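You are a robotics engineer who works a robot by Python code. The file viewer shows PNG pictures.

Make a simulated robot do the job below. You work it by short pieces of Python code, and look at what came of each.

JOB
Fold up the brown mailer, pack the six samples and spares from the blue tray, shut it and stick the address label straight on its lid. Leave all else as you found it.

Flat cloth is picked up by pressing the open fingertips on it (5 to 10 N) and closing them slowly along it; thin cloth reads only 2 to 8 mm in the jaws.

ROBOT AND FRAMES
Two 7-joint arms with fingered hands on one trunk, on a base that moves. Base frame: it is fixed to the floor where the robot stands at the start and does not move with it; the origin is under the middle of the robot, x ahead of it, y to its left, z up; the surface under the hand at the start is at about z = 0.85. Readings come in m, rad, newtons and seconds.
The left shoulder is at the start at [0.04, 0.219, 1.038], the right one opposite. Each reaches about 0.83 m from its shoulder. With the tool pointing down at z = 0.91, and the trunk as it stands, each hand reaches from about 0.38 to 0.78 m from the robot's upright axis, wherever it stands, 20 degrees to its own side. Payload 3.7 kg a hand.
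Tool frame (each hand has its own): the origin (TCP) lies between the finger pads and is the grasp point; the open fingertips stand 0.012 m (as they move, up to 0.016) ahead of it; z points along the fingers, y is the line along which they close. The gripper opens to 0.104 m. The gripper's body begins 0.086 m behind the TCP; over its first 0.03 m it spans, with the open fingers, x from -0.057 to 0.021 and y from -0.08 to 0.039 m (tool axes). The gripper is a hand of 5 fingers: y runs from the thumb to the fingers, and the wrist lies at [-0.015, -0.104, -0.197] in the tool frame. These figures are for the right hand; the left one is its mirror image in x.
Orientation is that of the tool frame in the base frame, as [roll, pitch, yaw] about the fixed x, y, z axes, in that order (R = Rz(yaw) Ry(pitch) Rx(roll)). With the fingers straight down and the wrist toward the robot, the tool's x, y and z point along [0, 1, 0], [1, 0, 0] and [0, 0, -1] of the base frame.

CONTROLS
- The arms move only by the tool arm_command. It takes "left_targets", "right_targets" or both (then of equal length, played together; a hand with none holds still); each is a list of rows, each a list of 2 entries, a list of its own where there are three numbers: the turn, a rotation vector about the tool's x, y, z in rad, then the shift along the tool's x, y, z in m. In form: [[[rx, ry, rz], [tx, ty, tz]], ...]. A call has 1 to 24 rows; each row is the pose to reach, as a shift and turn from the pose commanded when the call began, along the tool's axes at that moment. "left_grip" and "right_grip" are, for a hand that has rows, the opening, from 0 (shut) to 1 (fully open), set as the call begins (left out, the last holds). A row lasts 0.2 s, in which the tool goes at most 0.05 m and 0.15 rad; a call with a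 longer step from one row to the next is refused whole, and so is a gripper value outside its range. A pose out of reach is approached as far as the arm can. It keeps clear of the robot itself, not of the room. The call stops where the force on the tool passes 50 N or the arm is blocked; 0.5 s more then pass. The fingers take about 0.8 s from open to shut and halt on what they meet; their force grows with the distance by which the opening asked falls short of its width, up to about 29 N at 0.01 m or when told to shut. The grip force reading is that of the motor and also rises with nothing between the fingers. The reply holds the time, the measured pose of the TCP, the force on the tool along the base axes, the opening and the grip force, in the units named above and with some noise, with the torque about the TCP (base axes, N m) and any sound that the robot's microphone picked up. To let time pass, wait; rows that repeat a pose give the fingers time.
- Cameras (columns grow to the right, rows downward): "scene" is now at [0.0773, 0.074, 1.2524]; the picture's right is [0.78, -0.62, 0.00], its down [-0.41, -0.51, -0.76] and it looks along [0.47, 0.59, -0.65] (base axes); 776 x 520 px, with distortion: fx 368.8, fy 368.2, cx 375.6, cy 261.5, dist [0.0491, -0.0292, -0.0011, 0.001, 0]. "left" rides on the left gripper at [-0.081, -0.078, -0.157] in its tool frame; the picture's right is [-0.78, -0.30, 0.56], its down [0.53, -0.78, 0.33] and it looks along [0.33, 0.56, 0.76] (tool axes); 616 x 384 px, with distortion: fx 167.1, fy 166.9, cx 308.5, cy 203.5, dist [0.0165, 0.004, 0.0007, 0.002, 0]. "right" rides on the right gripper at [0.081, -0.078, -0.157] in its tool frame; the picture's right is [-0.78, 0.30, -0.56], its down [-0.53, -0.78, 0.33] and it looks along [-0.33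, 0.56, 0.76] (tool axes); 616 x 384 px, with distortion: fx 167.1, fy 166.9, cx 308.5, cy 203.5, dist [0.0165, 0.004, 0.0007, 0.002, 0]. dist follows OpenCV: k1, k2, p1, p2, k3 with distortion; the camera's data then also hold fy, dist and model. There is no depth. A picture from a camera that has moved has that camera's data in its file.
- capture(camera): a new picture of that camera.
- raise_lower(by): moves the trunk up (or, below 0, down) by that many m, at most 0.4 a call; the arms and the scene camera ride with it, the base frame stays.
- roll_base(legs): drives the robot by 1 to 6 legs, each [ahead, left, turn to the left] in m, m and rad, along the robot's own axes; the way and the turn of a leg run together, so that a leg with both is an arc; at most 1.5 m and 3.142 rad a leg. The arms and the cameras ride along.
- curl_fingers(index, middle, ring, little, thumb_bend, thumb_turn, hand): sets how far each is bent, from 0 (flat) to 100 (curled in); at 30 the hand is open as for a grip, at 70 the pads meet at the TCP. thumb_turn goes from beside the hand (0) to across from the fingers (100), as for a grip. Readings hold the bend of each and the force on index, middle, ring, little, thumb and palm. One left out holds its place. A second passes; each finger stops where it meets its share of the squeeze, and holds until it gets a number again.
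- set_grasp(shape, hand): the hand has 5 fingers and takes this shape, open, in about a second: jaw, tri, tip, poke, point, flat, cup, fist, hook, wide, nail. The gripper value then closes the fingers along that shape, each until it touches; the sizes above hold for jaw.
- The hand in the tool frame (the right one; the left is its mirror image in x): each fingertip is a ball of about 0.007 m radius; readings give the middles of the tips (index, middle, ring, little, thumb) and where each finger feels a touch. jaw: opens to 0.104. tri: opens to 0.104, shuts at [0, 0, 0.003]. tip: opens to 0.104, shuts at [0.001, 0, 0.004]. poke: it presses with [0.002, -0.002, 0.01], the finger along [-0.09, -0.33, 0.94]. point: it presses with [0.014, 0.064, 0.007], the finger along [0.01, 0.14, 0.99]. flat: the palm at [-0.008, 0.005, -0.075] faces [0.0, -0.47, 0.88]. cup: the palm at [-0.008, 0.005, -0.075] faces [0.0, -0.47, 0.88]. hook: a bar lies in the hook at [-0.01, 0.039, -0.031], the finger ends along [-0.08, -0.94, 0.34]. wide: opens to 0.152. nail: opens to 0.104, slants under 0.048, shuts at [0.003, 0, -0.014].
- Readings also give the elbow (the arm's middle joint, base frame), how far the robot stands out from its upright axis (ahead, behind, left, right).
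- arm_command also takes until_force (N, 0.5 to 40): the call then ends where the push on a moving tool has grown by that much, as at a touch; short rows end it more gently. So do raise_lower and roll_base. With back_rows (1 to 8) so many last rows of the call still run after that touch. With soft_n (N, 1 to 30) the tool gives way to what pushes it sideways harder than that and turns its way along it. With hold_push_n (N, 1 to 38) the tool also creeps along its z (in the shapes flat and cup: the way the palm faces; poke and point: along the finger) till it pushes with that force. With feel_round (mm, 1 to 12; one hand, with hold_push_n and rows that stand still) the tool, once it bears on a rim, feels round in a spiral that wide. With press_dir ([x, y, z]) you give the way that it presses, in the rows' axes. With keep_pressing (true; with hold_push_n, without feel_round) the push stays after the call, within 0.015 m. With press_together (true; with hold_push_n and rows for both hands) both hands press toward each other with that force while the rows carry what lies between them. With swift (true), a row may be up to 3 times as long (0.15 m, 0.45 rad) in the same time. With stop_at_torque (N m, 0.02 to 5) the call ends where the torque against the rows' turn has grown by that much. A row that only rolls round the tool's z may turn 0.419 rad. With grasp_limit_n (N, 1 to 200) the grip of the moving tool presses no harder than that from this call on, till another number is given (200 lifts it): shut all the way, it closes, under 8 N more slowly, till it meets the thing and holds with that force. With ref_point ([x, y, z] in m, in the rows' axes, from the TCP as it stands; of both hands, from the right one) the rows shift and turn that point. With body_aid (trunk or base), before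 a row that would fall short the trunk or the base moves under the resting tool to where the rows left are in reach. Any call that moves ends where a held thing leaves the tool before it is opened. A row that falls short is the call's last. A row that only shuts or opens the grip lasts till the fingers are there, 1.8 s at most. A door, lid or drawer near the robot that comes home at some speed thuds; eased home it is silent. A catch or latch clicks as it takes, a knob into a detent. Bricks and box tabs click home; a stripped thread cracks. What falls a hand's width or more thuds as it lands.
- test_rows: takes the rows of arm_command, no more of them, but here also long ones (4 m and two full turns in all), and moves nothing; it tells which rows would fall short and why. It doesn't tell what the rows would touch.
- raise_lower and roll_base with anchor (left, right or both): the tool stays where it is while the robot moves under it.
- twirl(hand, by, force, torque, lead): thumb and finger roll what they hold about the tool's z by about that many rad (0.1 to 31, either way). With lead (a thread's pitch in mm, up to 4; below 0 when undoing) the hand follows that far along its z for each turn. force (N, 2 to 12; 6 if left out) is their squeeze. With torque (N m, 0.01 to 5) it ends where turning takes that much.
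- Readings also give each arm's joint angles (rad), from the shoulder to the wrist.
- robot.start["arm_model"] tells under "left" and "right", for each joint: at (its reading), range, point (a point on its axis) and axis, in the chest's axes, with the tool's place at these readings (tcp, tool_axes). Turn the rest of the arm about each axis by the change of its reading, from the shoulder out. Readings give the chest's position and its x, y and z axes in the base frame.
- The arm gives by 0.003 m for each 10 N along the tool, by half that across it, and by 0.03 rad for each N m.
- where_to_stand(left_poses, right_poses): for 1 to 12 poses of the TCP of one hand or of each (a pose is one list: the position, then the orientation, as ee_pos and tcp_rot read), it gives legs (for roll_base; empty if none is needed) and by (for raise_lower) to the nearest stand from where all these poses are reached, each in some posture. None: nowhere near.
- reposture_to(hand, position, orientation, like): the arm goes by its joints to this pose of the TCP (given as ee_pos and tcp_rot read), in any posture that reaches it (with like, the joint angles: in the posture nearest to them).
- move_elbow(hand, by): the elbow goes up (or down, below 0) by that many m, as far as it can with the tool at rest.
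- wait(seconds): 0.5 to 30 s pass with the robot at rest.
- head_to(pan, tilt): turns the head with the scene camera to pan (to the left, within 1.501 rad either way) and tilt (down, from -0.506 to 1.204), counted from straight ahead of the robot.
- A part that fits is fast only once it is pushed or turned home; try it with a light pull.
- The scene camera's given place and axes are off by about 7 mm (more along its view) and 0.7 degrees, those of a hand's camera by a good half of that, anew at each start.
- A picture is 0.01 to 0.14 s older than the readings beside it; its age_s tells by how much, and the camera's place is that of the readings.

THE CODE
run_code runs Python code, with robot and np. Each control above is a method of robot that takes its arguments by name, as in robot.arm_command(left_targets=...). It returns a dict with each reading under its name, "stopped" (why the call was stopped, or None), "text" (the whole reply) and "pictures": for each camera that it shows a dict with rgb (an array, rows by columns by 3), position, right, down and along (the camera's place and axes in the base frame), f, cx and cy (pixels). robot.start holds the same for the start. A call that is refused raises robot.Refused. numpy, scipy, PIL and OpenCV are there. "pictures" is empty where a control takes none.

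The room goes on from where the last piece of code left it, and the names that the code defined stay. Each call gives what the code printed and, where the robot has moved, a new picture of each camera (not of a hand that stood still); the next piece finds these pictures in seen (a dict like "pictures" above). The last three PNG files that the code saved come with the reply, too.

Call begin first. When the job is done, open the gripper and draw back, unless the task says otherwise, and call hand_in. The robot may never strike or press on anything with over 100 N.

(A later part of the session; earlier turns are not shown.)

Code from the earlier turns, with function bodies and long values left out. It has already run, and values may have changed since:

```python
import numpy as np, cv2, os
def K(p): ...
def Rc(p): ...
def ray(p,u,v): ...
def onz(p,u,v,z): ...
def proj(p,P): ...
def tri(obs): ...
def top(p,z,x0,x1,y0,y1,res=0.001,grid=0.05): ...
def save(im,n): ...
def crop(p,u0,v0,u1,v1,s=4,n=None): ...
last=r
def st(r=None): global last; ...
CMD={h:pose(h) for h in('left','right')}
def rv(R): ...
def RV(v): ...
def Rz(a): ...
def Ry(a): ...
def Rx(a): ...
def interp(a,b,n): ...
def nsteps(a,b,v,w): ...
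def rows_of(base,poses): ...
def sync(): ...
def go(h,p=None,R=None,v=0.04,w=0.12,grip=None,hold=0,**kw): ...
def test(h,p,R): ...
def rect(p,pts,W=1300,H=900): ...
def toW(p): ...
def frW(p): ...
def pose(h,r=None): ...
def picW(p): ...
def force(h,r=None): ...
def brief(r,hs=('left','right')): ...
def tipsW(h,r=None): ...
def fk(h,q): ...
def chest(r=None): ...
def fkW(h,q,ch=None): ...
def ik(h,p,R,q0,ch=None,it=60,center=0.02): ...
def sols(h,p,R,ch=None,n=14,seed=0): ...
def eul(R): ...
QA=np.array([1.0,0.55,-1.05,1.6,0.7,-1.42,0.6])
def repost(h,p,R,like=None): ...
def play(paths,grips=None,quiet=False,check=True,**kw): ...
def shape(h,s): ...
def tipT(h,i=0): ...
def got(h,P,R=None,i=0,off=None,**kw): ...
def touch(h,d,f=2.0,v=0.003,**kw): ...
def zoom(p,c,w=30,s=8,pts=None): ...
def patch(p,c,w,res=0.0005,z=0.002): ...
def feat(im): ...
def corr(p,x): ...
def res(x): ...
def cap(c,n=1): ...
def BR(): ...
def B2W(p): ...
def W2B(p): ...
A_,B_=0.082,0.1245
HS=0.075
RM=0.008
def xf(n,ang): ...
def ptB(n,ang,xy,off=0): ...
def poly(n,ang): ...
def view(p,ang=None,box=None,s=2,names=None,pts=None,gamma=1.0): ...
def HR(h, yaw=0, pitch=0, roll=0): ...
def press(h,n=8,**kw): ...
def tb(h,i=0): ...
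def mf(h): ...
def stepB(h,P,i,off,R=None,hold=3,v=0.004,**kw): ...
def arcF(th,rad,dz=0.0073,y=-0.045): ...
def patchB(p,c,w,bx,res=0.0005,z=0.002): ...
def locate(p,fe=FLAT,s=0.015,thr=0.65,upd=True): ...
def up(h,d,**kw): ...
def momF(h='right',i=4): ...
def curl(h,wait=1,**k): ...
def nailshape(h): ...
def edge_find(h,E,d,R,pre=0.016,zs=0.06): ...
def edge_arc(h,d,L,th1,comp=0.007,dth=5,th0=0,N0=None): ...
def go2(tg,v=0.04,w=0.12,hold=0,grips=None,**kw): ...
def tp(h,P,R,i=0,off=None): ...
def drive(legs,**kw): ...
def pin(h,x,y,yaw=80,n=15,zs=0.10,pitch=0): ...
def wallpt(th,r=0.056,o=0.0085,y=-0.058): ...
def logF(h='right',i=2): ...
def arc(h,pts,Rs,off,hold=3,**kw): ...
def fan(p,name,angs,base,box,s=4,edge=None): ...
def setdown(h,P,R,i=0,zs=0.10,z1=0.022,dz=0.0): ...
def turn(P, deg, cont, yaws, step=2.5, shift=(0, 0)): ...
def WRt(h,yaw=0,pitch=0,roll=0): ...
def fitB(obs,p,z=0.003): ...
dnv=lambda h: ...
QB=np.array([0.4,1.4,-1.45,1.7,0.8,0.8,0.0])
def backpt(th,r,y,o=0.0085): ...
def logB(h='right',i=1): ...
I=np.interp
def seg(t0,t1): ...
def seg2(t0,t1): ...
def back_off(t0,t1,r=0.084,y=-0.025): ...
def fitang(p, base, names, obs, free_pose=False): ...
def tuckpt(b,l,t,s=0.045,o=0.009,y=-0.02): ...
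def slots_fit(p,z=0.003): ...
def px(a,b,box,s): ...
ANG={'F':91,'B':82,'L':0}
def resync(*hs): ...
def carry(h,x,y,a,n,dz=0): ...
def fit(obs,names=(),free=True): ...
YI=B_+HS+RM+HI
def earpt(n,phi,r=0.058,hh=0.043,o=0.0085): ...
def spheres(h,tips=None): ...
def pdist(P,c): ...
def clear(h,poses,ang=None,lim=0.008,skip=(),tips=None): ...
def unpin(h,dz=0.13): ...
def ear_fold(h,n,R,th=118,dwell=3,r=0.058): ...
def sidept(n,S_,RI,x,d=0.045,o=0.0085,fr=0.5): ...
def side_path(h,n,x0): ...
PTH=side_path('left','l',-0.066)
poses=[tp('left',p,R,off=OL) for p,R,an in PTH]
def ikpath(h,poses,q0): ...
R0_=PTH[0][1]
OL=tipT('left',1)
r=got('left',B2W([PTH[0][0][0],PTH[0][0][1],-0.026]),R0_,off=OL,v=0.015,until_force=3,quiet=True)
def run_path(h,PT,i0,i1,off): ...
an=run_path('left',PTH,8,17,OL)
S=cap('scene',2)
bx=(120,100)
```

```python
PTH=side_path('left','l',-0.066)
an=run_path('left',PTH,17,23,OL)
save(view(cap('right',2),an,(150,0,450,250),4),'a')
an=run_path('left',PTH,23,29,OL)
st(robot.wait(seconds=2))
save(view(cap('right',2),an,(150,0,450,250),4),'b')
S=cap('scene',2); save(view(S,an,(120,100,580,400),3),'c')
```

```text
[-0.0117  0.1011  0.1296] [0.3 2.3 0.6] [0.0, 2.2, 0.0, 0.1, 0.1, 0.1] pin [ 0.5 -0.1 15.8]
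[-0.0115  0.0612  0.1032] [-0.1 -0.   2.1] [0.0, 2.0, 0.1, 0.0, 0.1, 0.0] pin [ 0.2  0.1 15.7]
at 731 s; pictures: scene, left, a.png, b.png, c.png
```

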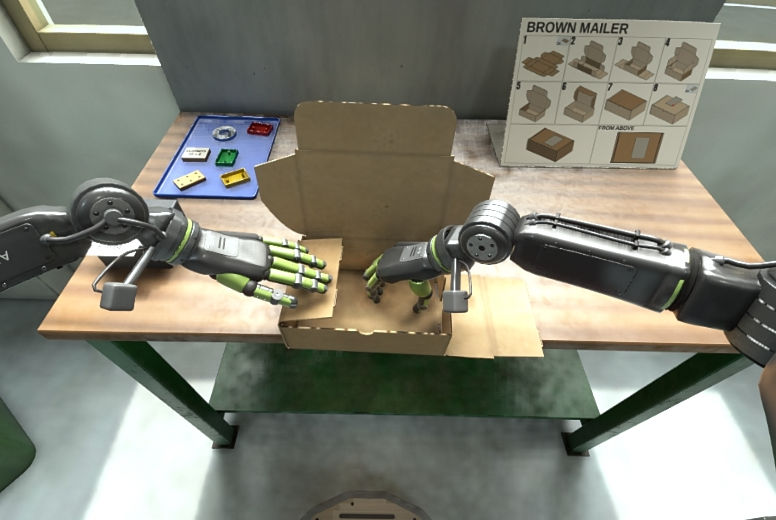

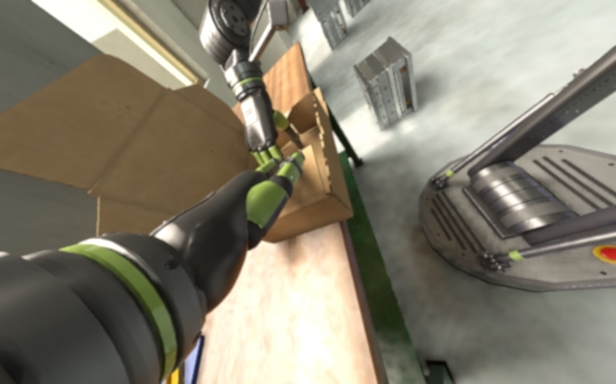

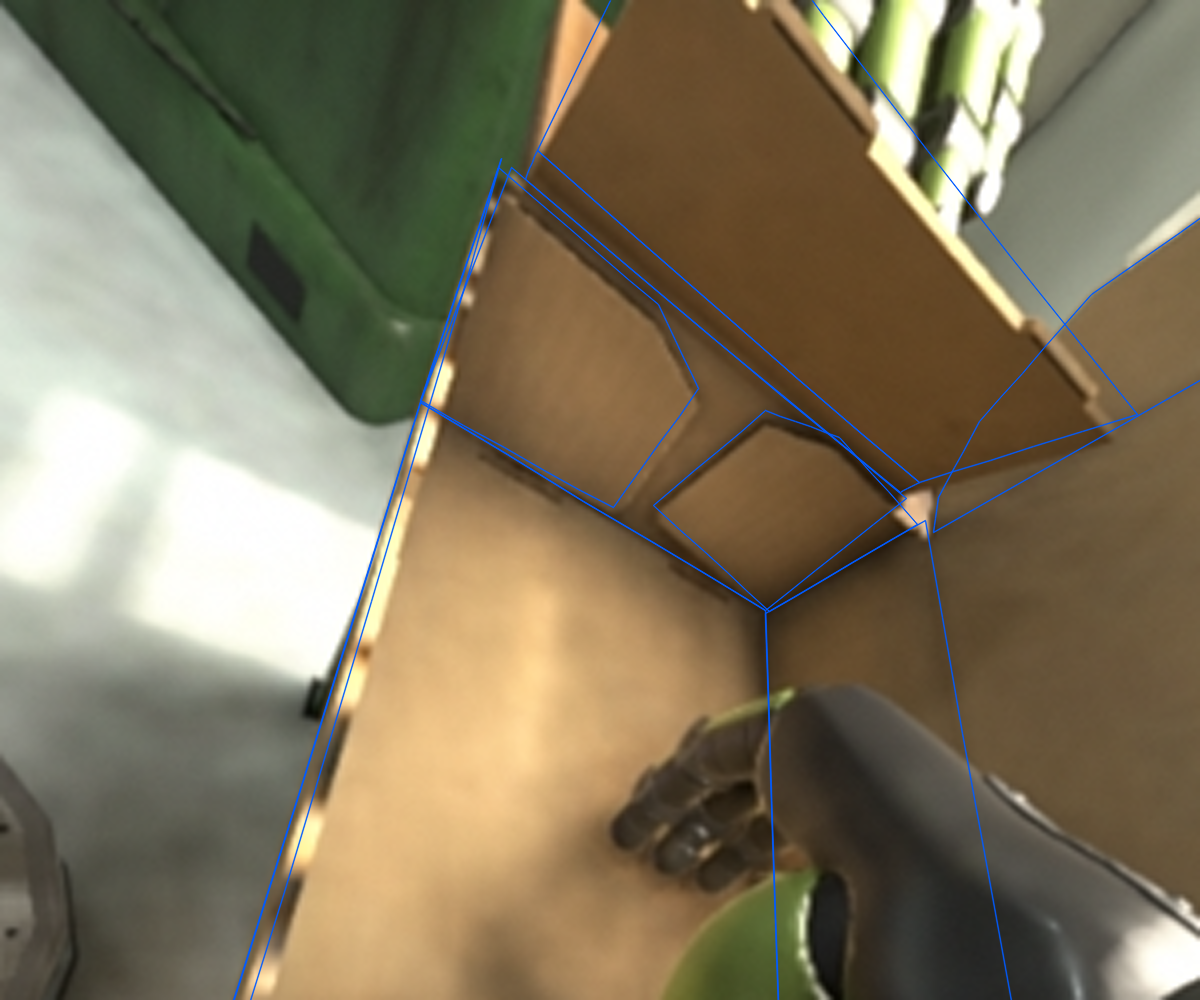

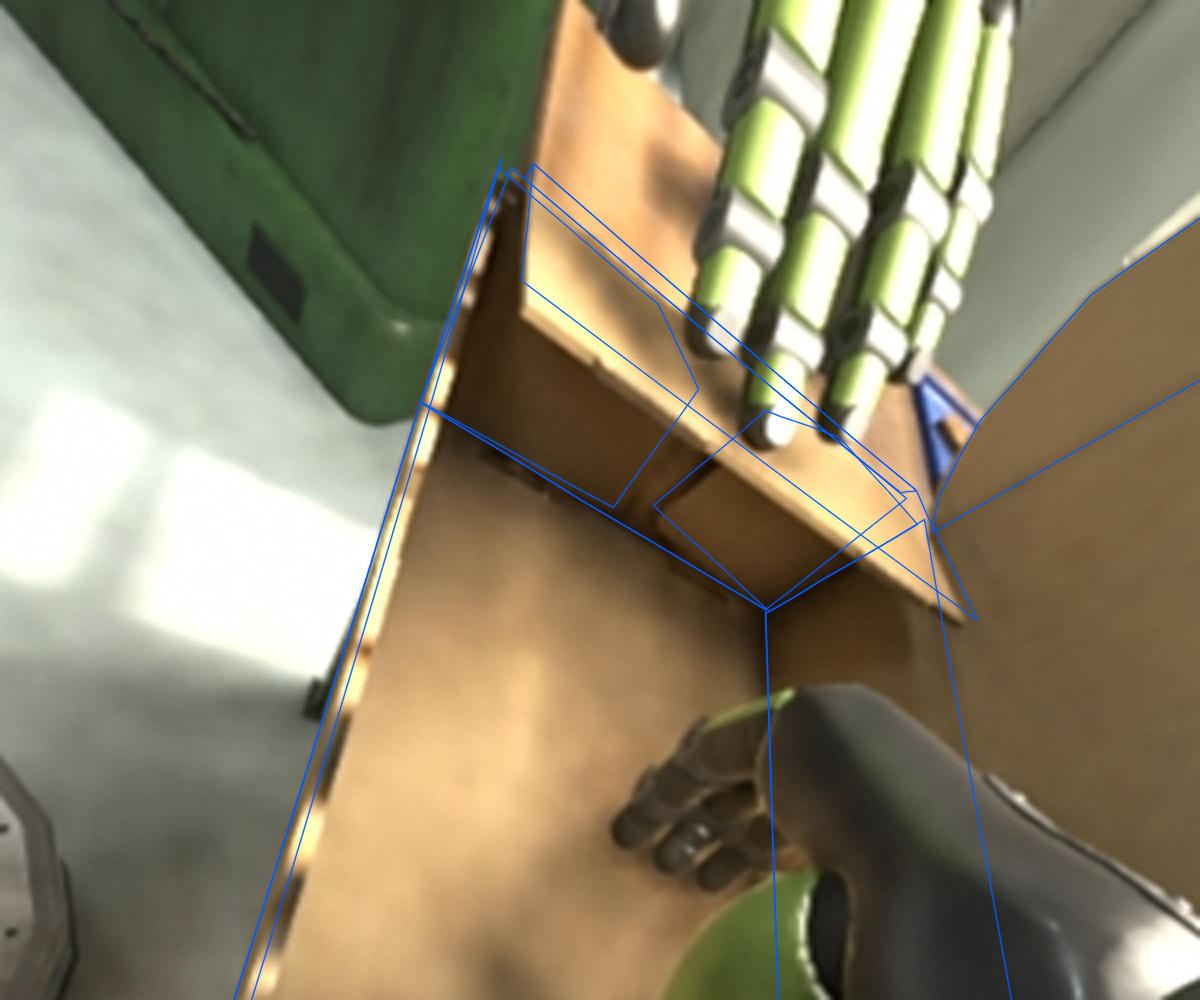

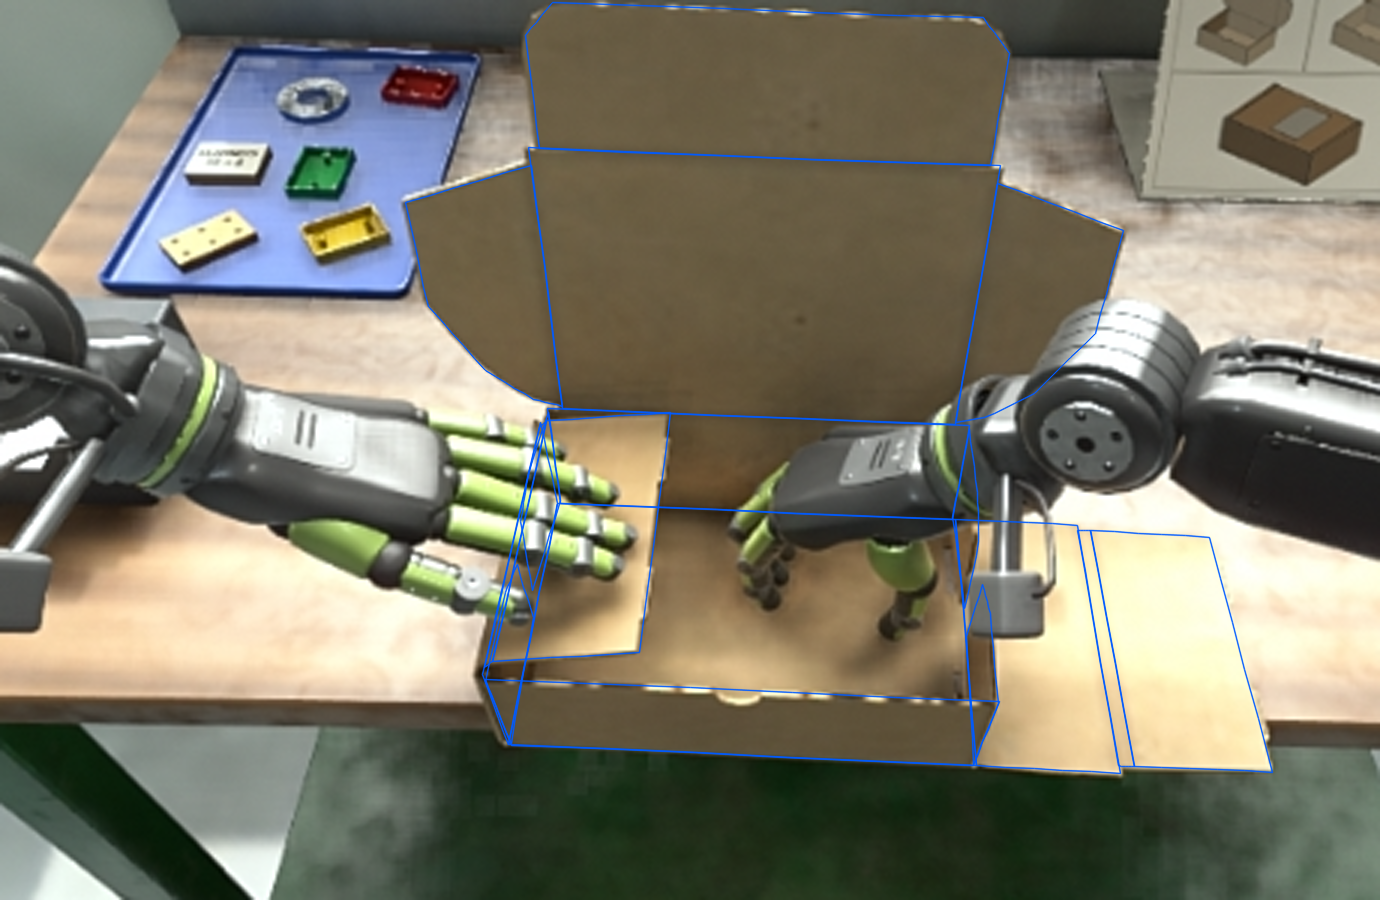

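```python
pts=[sidept('l',S_,RI,-0.012,d=0.055)[0] for S_,RI in ((86,70),(78,60),(70,52),(62,45),(55,40),(48,35))]
arc('left',pts,[HR('left',78,p) for p in (6,8,10,12,12,12)],OL,hold=0)
go('left',CMD['left'][0]+[-0.03,0.04,0.06],quiet=True)
shape('left','jaw'); go('left',grip=1,hold=2,quiet=True); resync('left')
S=cap('scene',2); Rr=cap('right',2); an=dict(ANG,Sl=64,Rl=22,Il=22)
save(view(S,an,(120,100,580,400),3),'a'); save(view(Rr,an,(150,0,450,250),4),'b')
print(last['left_joint angles'],last['left_fingertips'])
```

```text
[0.967, 1.478, -1.058, 1.784, -0.826, 1.175, 1.836] [[-0.0062, 0.0587, 0.0016], [0.0109, 0.059, 0.004], [0.028, 0.0602, -0.0004], [0.0427, 0.0562, -0.019], [0.0001, -0.0592, 0.0012]]
at 740 s; pictures: scene, left, a.png, b.png
```

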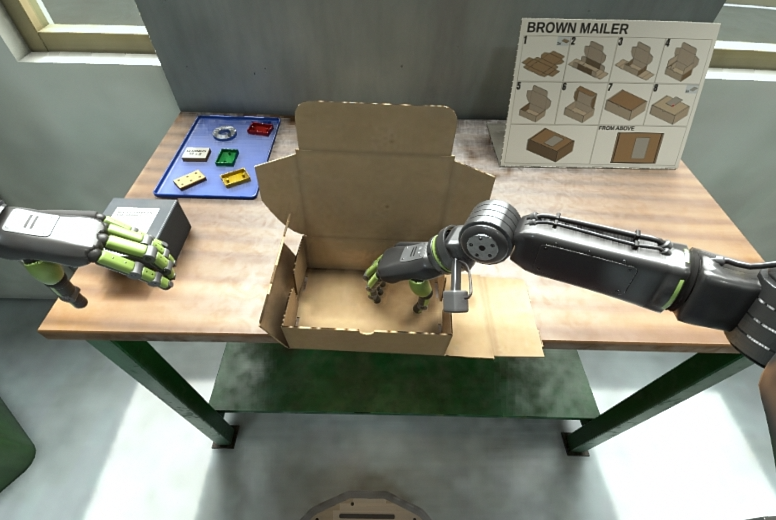

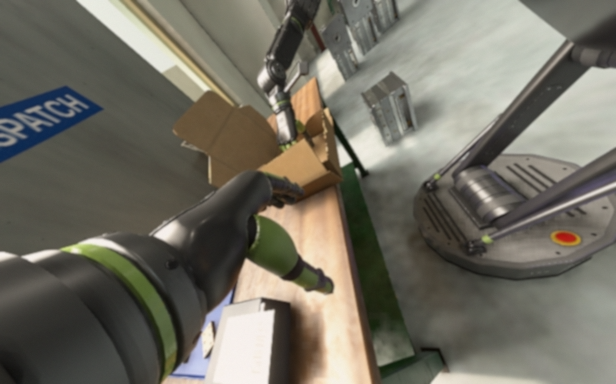

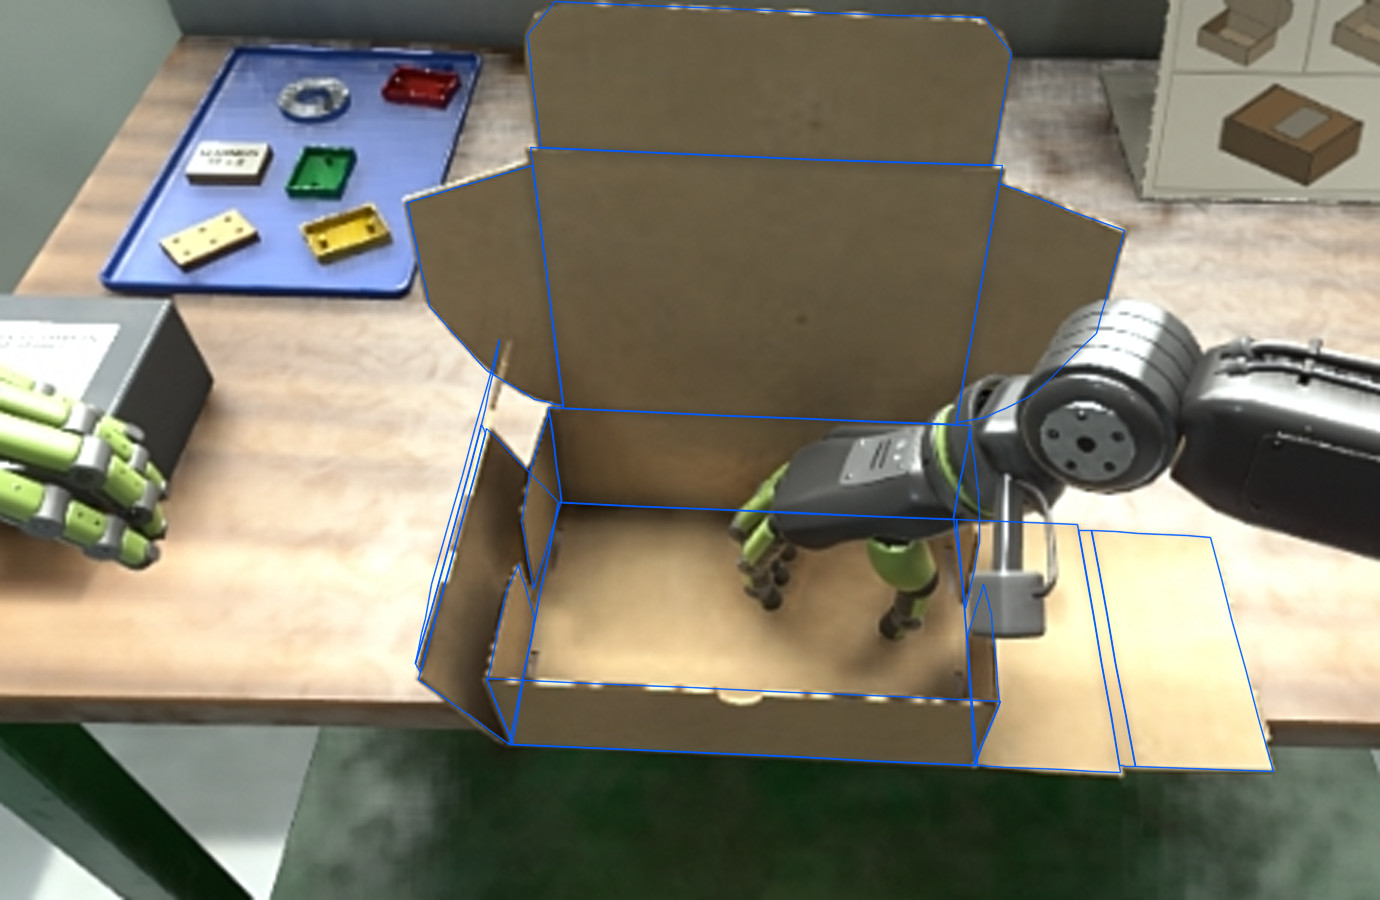

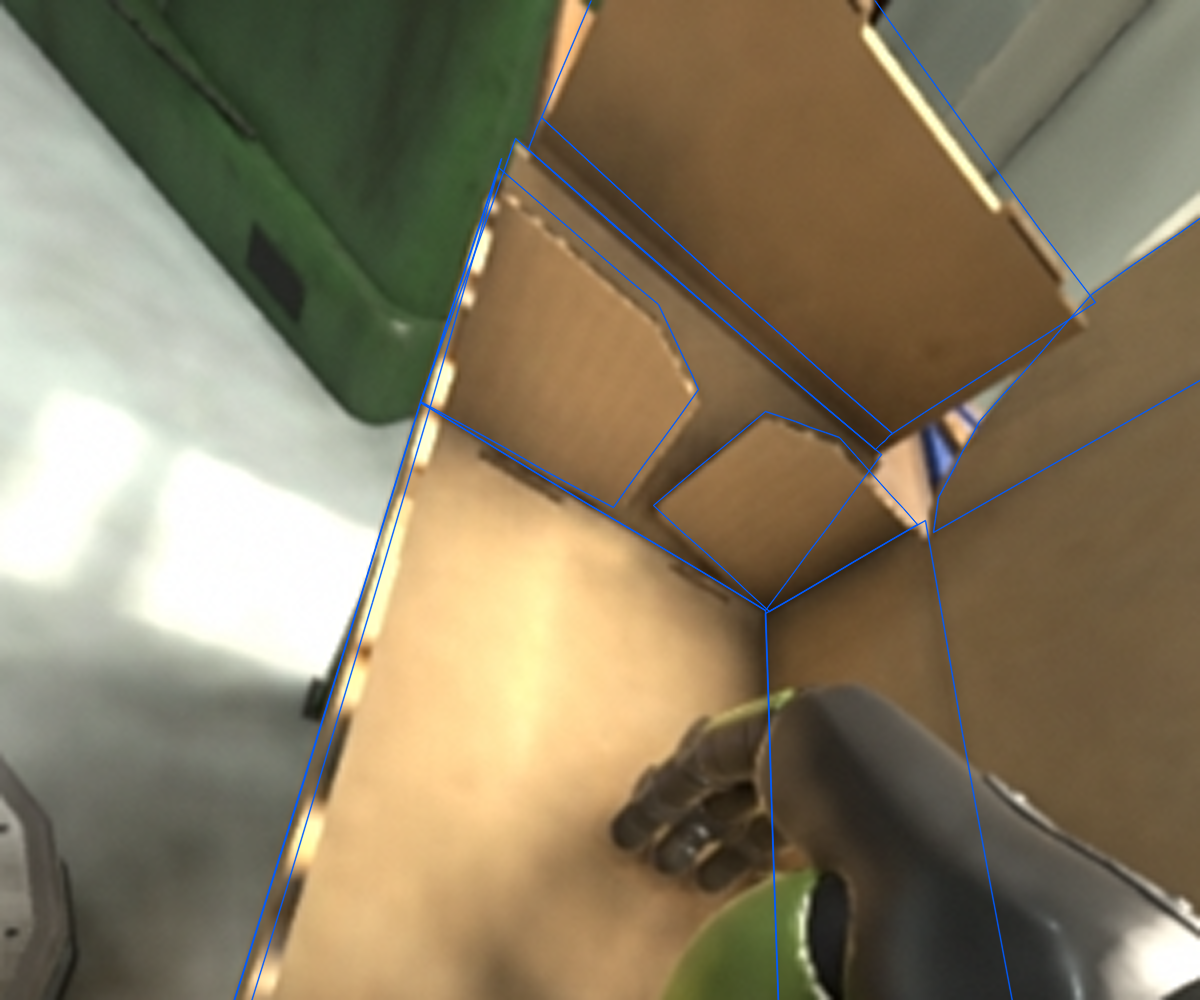

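```python
ANG.update(Sl=64,Rl=24.5,Il=24.5)
def jawtips(h,g):
    m=1 if h=='right' else -1
    o=np.array([[0.006,0.059,0.003],[-0.011,0.059,0.004],[-0.028,0.06,0],[-0.043,0.057,-0.019],[0,-0.06,0.002]]); c=np.array([[0.006,0.007,0.004],[-0.011,0.007,0.004],[-0.027,0.008,0],[-0.042,0.01,-0.012],[0,-0.008,0.003]])
    return (c+(o-c)*g)*[m,1,1]
def roll_pose(h,n,S_,RI,d,zt,x=-0.002,g=None,pitch=None):
    s=1 if n=='l' else -1
    f,an=sidept(n,S_,RI,x,d=d,o=0.008)
    if g is None:
        t=np.array([x,s*(B_+0.008),zt]); v=f-t
        g=float(np.clip((np.hypot(v[1],v[2])-0.015)/0.104,0,1)); pitch=np.degrees(np.arctan2(v[2],abs(v[1])))
    R=HR(h,90,pitch); return (B2W(f)-R@jawtips(h,g)[1],R),g,pitch,an
def roll_plan(h,n,S0,RI0):
    ph1=[roll_pose(h,n,S_,RI,0.055,0,g=1,pitch=20) for S_,RI in zip(np.r_[S0-10,np.linspace(S0,90,6),90,90,90,90],np.r_[RI0-6,np.linspace(RI0,RI0+10,6),68,76,84,92])]
    ph2=[roll_pose(h,n,90,RI,d,zt) for RI,d,zt in ((92,.055,.058),(107,.055,.054),(122,.054,.052),(137,.052,.048),(152,.050,.045),(165,.047,.040),(180,.045,.035))]
    return ph1,ph2
ph1,ph2=roll_plan('left','l',64,49)
clear('left',[q[0] for q in ph1],[q[3] for q in ph1],lim=0.006)
for q in ph2:
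    print(round(q[1],2),round(q[2])); clear('left',[q[0]],q[3],lim=0.005,tips=jawtips('left',q[1]))
ps=[q[0] for q in ph1+ph2]
ikpath('left',ps,last['left_joint angles']); ikpath('left',ps,QA)
print([tb('right',i) for i in range(5)])
```

```text
clear left {'Il/indextip': (0.0014, 0), 'Il/middletip': (-0.0, 10), 'Il/ringtip': (0.0009, 0)}
0.58 24
clear left {'Il/indextip': (0.0005, 0), 'Il/middletip': (-0.0, 0), 'Il/ringtip': (0.004, 0), 'Fel/thumbtip': (0.0009, 0), 'Sl/thumbtip': (0.0001, 0)}
0.55 15
clear left {'Il/indextip': (0.0005, 0), 'Il/middletip': (0.0, 0), 'Il/ringtip': (0.0039, 0), 'Fel/thumbtip': (0.0007, 0), 'Sl/thumbtip': (-0.0001, 0)}
0.48 6
clear left {'Il/indextip': (0.0004, 0), 'Il/middletip': (0.0, 0), 'Il/ringtip': (0.0038, 0), 'Fel/thumb': (0.0047, 0), 'Sl/thumb': (0.0031, 0), 'Rl/thumb': (0.0044, 0), 'Fel/thumbtip': (0.0004, 0), 'Sl/thumbtip': (-0.0004, 0)}
0.4 -1
clear left {'Il/indextip': (0.0003, 0), 'Il/middletip': (-0.0, 0), 'Il/ringtip': (0.0035, 0), 'Fel/thumb': (0.0023, 0), 'Sl/thumb': (0.0015, 0), 'Fel/thumbtip': (0.0002, 0), 'Sl/thumbtip': (-0.0005, 0)}
0.31 -9
clear left {'Il/indextip': (0.0002, 0), 'Il/middletip': (-0.0, 0), 'Il/ringtip': (0.0032, 0), 'Sl/thumb': (-0.0004, 0), 'Rl/thumb': (0.0025, 0), 'Fel/thumb': (0.0003, 0), 'Fel/thumbtip': (0.0001, 0), 'Sl/thumbtip': (-0.0007, 0)}
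0.2 -9
clear left {'Il/indextip': (0.0001, 0), 'Il/middletip': (-0.0, 0), 'Il/ringtip': (0.0026, 0), 'Sl/thumb': (-0.0004, 0), 'Rl/thumb': (0.0018, 0), 'Fel/thumb': (0.0004, 0), 'Fel/thumbtip': (0.0001, 0), 'Sl/thumbtip': (-0.0007, 0)}
0.09 -8
clear left {'Il/index': (0.0028, 0), 'Il/indextip': (0.0, 0), 'Il/middletip': (0.0, 0), 'Il/ringtip': (0.0016, 0), 'Il/littletip': (0.0049, 0), 'Sl/thumb': (-0.0017, 0), 'Rl/thumb': (0.0008, 0), 'Fel/thumb': (-0.0009, 0), 'Fel/thumbtip': (0.0001, 0), 'Sl/thumbtip': (-0.0007, 0)}
    0 [ 1.08  1.11 -1.2   1.55 -0.8   1.21  1.72]
    9 [ 1.13  0.95 -1.37  1.67 -0.89  0.93  1.86]
    17 [ 1.28  0.77 -1.53  1.73 -1.47  1.06  2.41]
  margin [0.8  0.86 0.88 0.86 0.85 0.83 0.83 0.83 0.83 0.84 0.85 0.85 0.81 0.79 0.68 0.56 0.56 0.6 ]
    0 [ 0.7   0.94 -0.59  1.55  2.04 -1.43 -1.26]
    9 [ 0.67  0.76 -0.67  1.67  1.83 -1.27 -1.08]
    17 [ 1.06  0.73 -1.22  1.73  1.53 -1.24 -0.73]
  margin [0.57 0.61 0.62 0.64 0.66 0.68 0.7  0.72 0.73 0.73 0.74 0.76 0.76 0.75 0.74 0.71 0.74 0.77]
[array([ 0.0113, -0.0108,  0.0111]), array([ 0.0273, -0.0148,  0.0115]), array([ 0.0434, -0.0183,  0.0138]), array([ 0.0565, -0.0245,  0.0239]), array([-0.0043, -0.0807,  0.0118])]
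at 740 s; pictures: none, as the robot has not moved
```

```python
def follow(h,poses,hold=2,grip=None,v=0.03,**kw):
    out=[];a=CMD[h]
    for b in poses: out+=interp(a,b,nsteps(a,b,v,0.12)); a=b
    return play({h:out+[out[-1]]*hold},{h:grip} if grip is not None else None,quiet=True,**kw)
def status(h):
    r=last; o='right' if h=='left' else 'left'
    print('mid',tb(h,1),'th',tb(h,4),'F',mf(h).round(1),r[h+'_finger forces'],'gap',r[h+'_finger_gap'],'pin',mf(o).round(1),r['stopped'] or '',[l for l in r['text'].split('\n') if any(w in l.lower() for w in('sound','heard','click','micro'))])
p,R=ph1[0][0]
go('left',p+BR()@[0,0.02,0.02],R,quiet=True); resync('left')
follow('left',[q[0] for q in ph1]); status('left')
ims=[]
for q in ph2[:4]:
    follow('left',[q[0]],grip=q[1],v=0.012,grasp_limit_n=16); status('left')
    ims.append(view(cap('right'),q[3],(190,0,430,200),3,names=['Sl','Rl','Il']))
save(np.vstack([np.hstack(ims[:2]),np.hstack(ims[2:])]),'a')
S=cap('scene',2); save(view(S,q[3],(200,180,480,380),4),'b')
```

```text
mid [-0.0008  0.063   0.0868] th [-0.012   0.1754  0.0488] F [0.2 0.6 1.9] [0.0, 1.7, 0.0, 0.0, 0.1, 0.1] gap 0.0951 pin [ 0.4  0.8 15.7]  []
mid [-0.0028  0.0634  0.0878] th [-0.0139  0.1351  0.0567] F [0.  1.5 1.5] [1.3, 0.7, 0.0, 0.0, 3.5, 0.0] gap 0.0635 pin [ 0.5 -0.2 16.1]  []
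mid [-0.0025  0.0649  0.0721] th [-0.0143  0.134   0.0554] F [-1.4  4.8  6. ] [2.3, 0.9, 0.0, 0.0, 8.0, 0.1] gap 0.0555 pin [ 0.3 -0.2 15.4]  []
mid [-0.0025  0.067   0.0575] th [-0.0135  0.1339  0.0521] F [-0.4  3.7  4.7] [1.8, 1.0, 0.0, 0.0, 5.2, 0.1] gap 0.0506 pin [ 0.1  0.1 15.8]  []
mid [-0.0024  0.0774  0.0483] th [-0.0139  0.1339  0.0501] F [0.1 3.7 5. ] [2.3, 0.5, 0.0, 0.0, 8.5, 0.1] gap 0.0421 pin [ 0.6 -0.1 15.6]  []
at 754 s; pictures: scene, left, a.png, b.png
```

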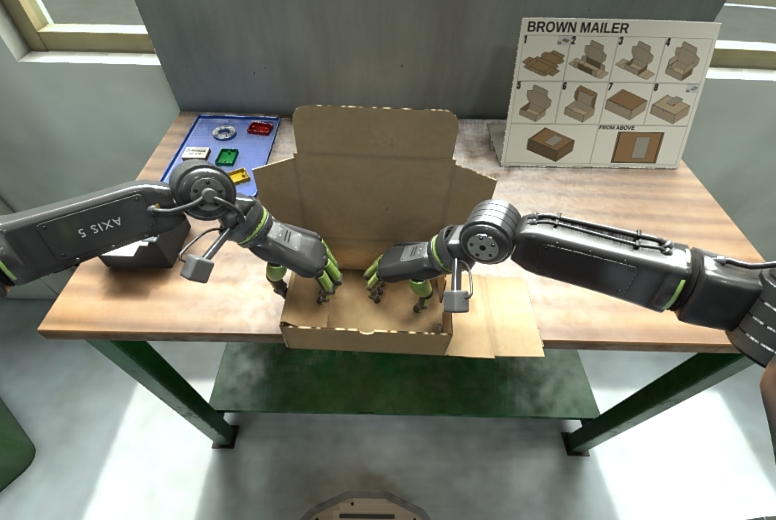

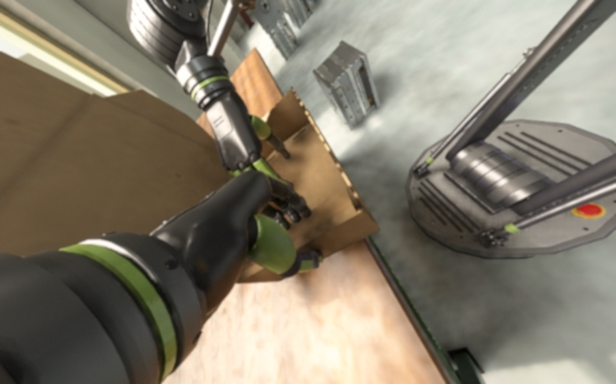

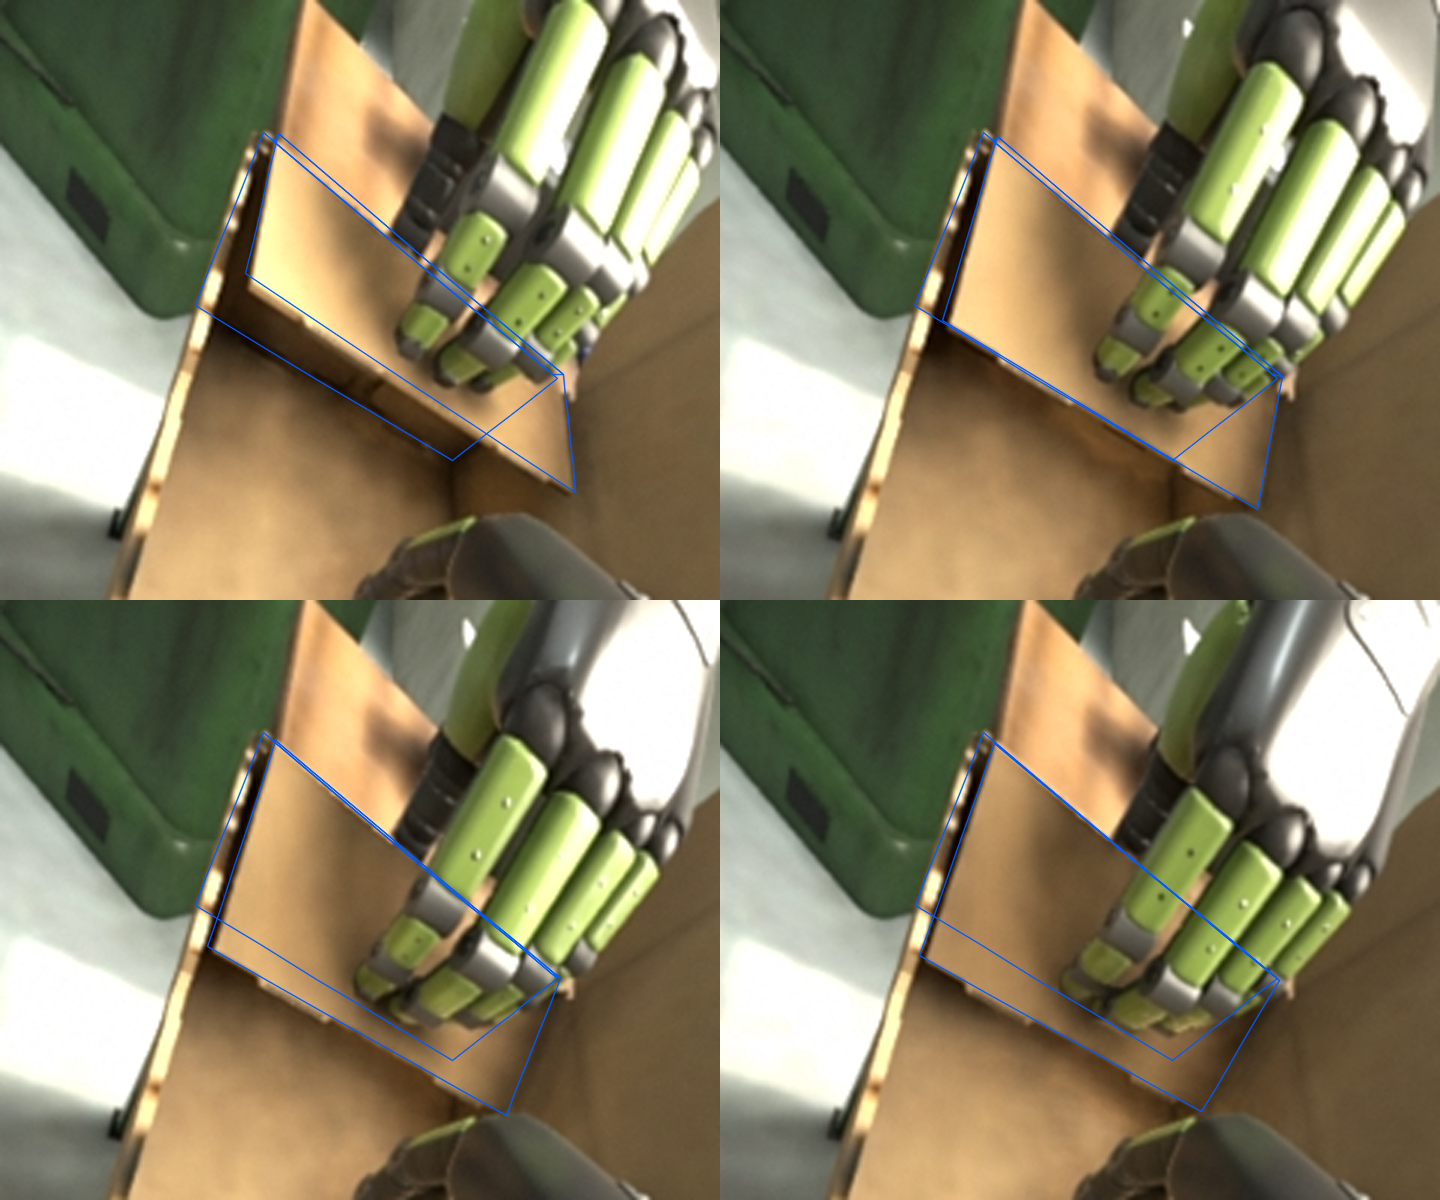

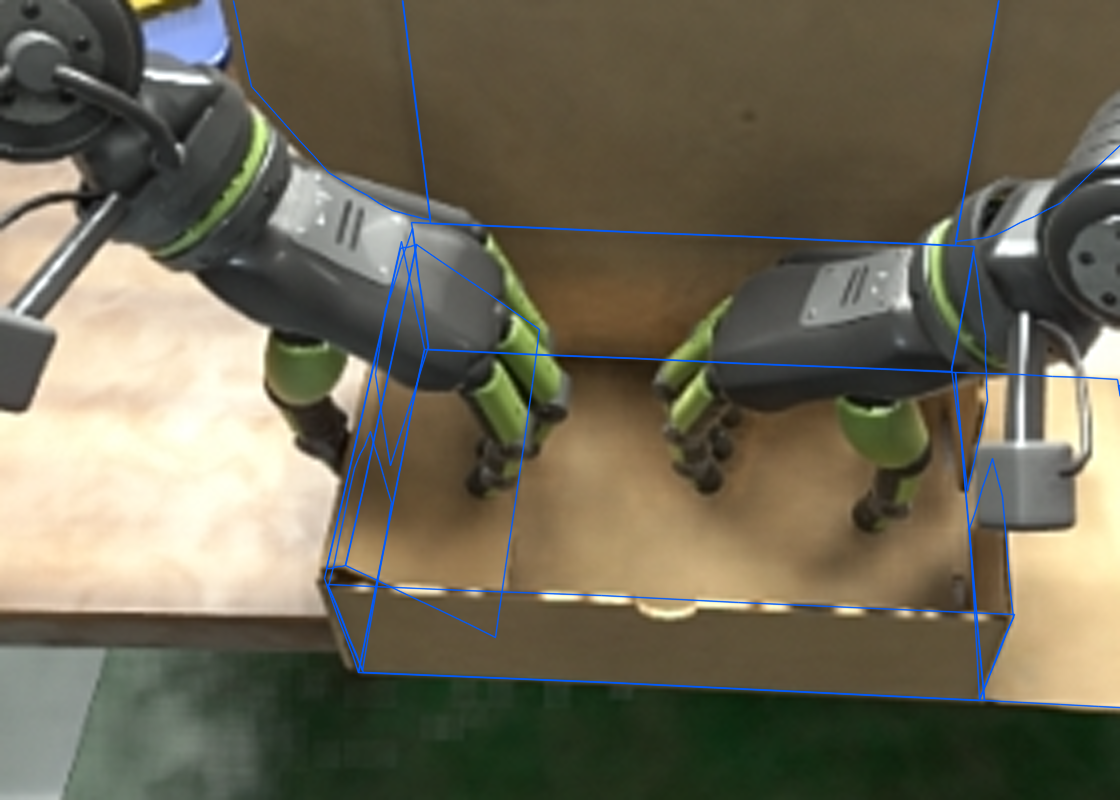

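```python
ims=[]
for q in ph2[4:]:
    r=follow('left',[q[0]],grip=q[1],v=0.008,grasp_limit_n=16); status('left')
    ims.append(view(cap('right'),q[3],(190,20,430,200),3,names=['Il'],gamma=0.7))
print(r['text'][-400:])
ims.append(view(cap('right',3),None,(190,20,430,200),3,gamma=0.7))
save(np.vstack([np.hstack(ims[:2]),np.hstack(ims[2:])]),'a')
S=cap('scene',2); save(view(S,q[3],(200,180,480,380),4),'b')
```

```text
mid [-0.0006  0.0867  0.0395] th [-0.0106  0.1317  0.0478] F [-0.1  7.8  6.9] [2.4, 0.0, 0.1, 0.0, 9.0, 0.0] gap 0.0333 pin [ 0.6 -0.4 15.8]  []
mid [-0.0001  0.0975  0.0359] th [-0.0117  0.1342  0.0429] F [-0.1  7.6  7.2] [3.7, 0.0, 0.0, 0.0, 11.8, 0.1] gap 0.029 pin [ 0.5 -0.5 16. ]  []
mid [-0.0012  0.1047  0.035 ] th [-0.0124  0.1353  0.0396] F [-0.4  4.2  8.2] [6.1, 0.5, 0.4, 0.0, 11.2, 0.0] gap 0.0219 pin [ 0.9  0.5 15.1]  []
202]
right_elbow: [0.3404, -0.1831, 1.1054]
left joints allow a turn about the tool's z of: [5.585, -0.349]
trunk travel left (down, up): [-0.438, 0.033]
robot x, y, heading: [-0.0695, 0.0743, 0.385]
stands out: [0.515, 0.316, 0.494, 0.466]
chest position: [-0.0682, 0.0796, 1.2018]
chest axes: [[0.9248, 0.3805, -0.0004], [-0.3805, 0.9248, -0.001], [0.0, 0.0011, 1.0]]
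head pan, tilt: [-0.002, 0.88]
at 758 s; pictures: scene, left, a.png, b.png
```

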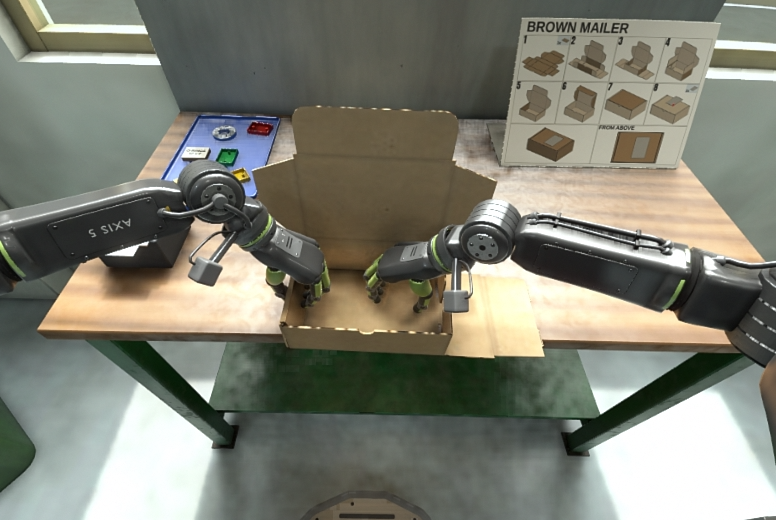

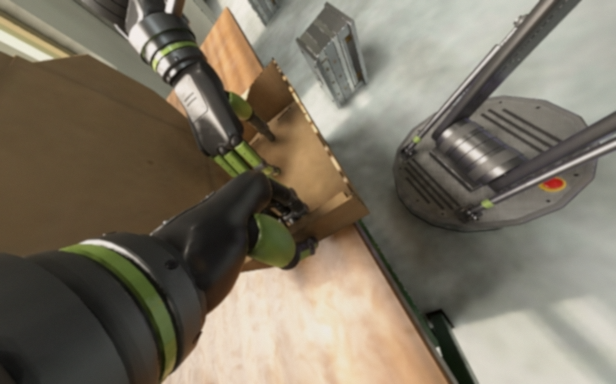

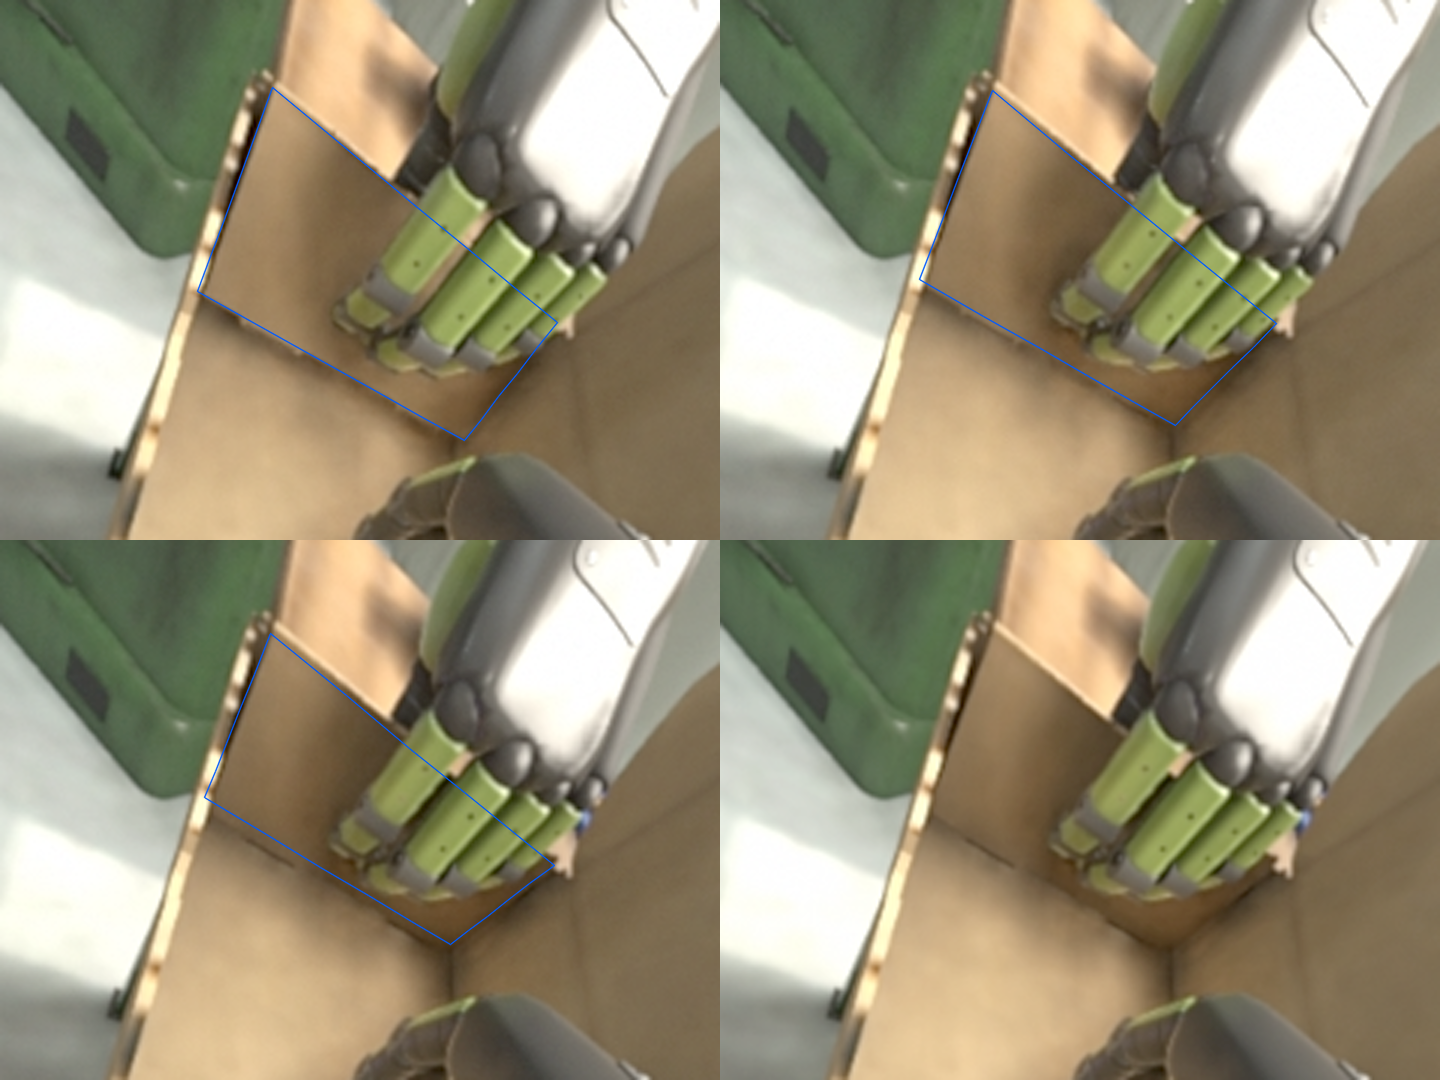

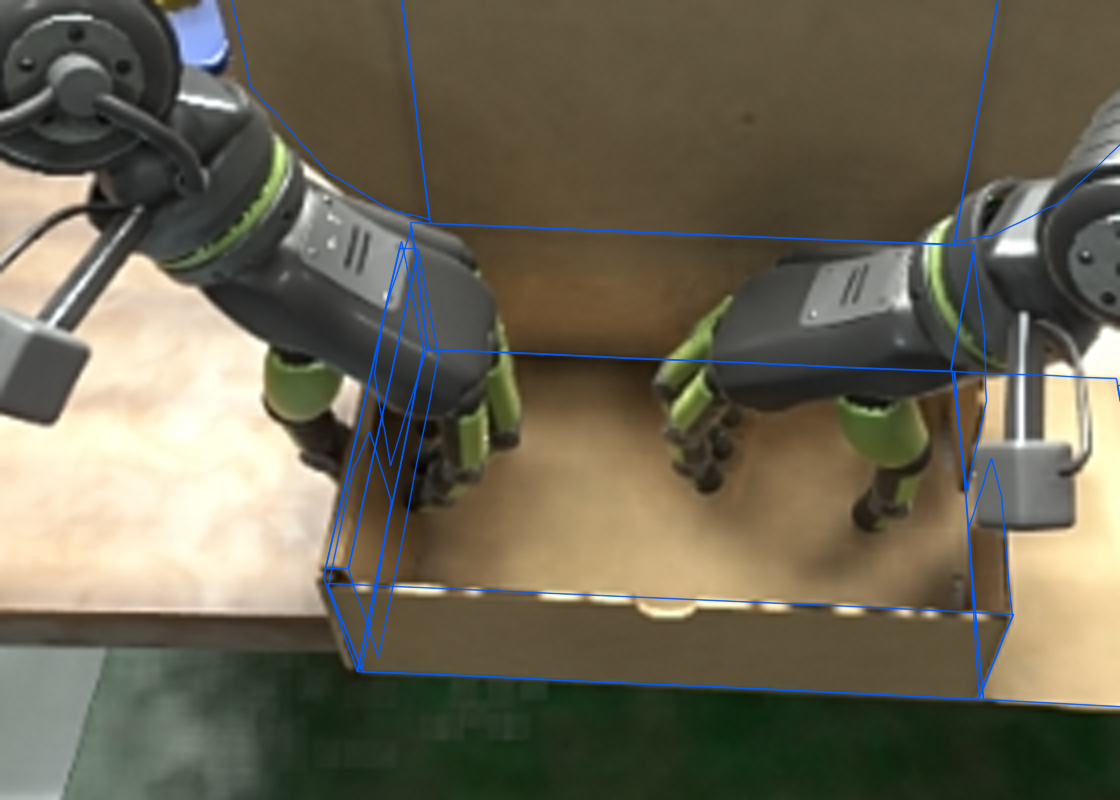

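```python
r=go('left',CMD['left'][0]+[0,0,0.002],hold=3,quiet=True,check=False); status('left')
r=go('left',grip=0.0,hold=6,quiet=True,check=False,grasp_limit_n=22); status('left')
print(r['text'])
save(view(cap('right',3),None,(190,20,430,200),5,gamma=0.7),'a')
```

```text
mid [-0.0014  0.1072  0.0346] th [-0.0127  0.1337  0.0392] F [-0.2  3.6  4.2] [5.1, 0.9, 1.6, 0.0, 11.8, 0.0] gap 0.0187 pin [ 0.4  0.1 16. ]  []
mid [-0.0012  0.1093  0.0354] th [-0.0126  0.134   0.0394] F [-0.3  4.4  4.6] [8.8, 3.0, 2.1, 0.0, 18.9, 0.0] gap 0.0144 pin [ 0.5  0.2 15.8]  []
t: 760.4
left_ee_pos: [0.2874, 0.3557, 0.8892]
left_tcp_rot: [-2.993, -0.003, 0.36]
left_ft_force: [-2.5, 3.9, 5.1]
left_mean force: [-1.87, 4.0, 4.59]
left_wrist_torque: [0.03, 0.07, -0.03]
left_finger_gap: 0.0144
left_gripper_force: 22.4
left_shape: jaw
left_bend: [67.0, 68.0, 67.0, 68.0, 64.0, 100.0]
left_finger forces: [8.8, 3.0, 2.1, 0.0, 18.9, 0.0]
left_fingertips: [[-0.0059, 0.0124, 0.0031], [0.0112, 0.0121, 0.0021], [0.028, 0.0113, -0.0018], [0.0431, 0.0123, -0.012], [-0.0001, -0.0129, 0.0017]]
left_touch: [[-0.0057, 0.0079, 0.0032], [0.0109, 0.007, 0.0029], [0.0278, 0.0073, 0.0007], -, [0.0004, -0.0077, 0.0006]]
left_joint angles: [1.25, 0.764, -1.464, 1.742, -1.504, 1.1, 2.426]
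left_elbow: [0.021, 0.5717, 1.1286]
right_ee_pos: [0.3642, 0.2052, 0.8638]
right_tcp_rot: [3.138, 0.002, -3.072]
right_ft_force: [1.3, -0.6, 15.2]
right_mean force: [0.36, 0.37, 15.82]
right_still pressing with: 16
right_wrist_torque: [-0.37, 0.03, 0.0]
right_finger_gap: 0.0561
right_gripper_force: 0.5
right_shape: jaw
right_bend: [49.0, 48.0, 48.0, 48.0, 50.0, 100.0]
right_finger forces: [2.5, 1.1, 0.0, 0.0, 12.0, 0.1]
right_fingertips: [[0.006, 0.0354, 0.0028], [-0.0105, 0.0362, 0.0025], [-0.0269, 0.0374, 0.0003], [-0.0413, 0.0353, -0.0098], [0.0009, -0.036, 0.0018]]
right_touch: [[0.0106, 0.0369, 0.0108], [-0.0066, 0.0351, 0.0108], -, -, [0.0044, -0.0395, 0.0117]]
right_joint angles: [1.171, 0.674, -1.501, 1.766, 1.347, -0.812, -0.201]
right_elbow: [0.3404, -0.1831, 1.1054]
left joints allow a turn about the tool's z of: [5.585, -0.349]
trunk travel left (down, up): [-0.438, 0.033]
robot x, y, heading: [-0.0695, 0.0743, 0.385]
stands out: [0.515, 0.316, 0.494, 0.466]
chest position: [-0.0678, 0.0798, 1.2018]
chest axes: [[0.9248, 0.3806, -0.0008], [-0.3806, 0.9248, -0.0011], [0.0003, 0.0013, 1.0]]
head pan, tilt: [-0.002, 0.88]
at 760 s; pictures: scene, left, a.png
```

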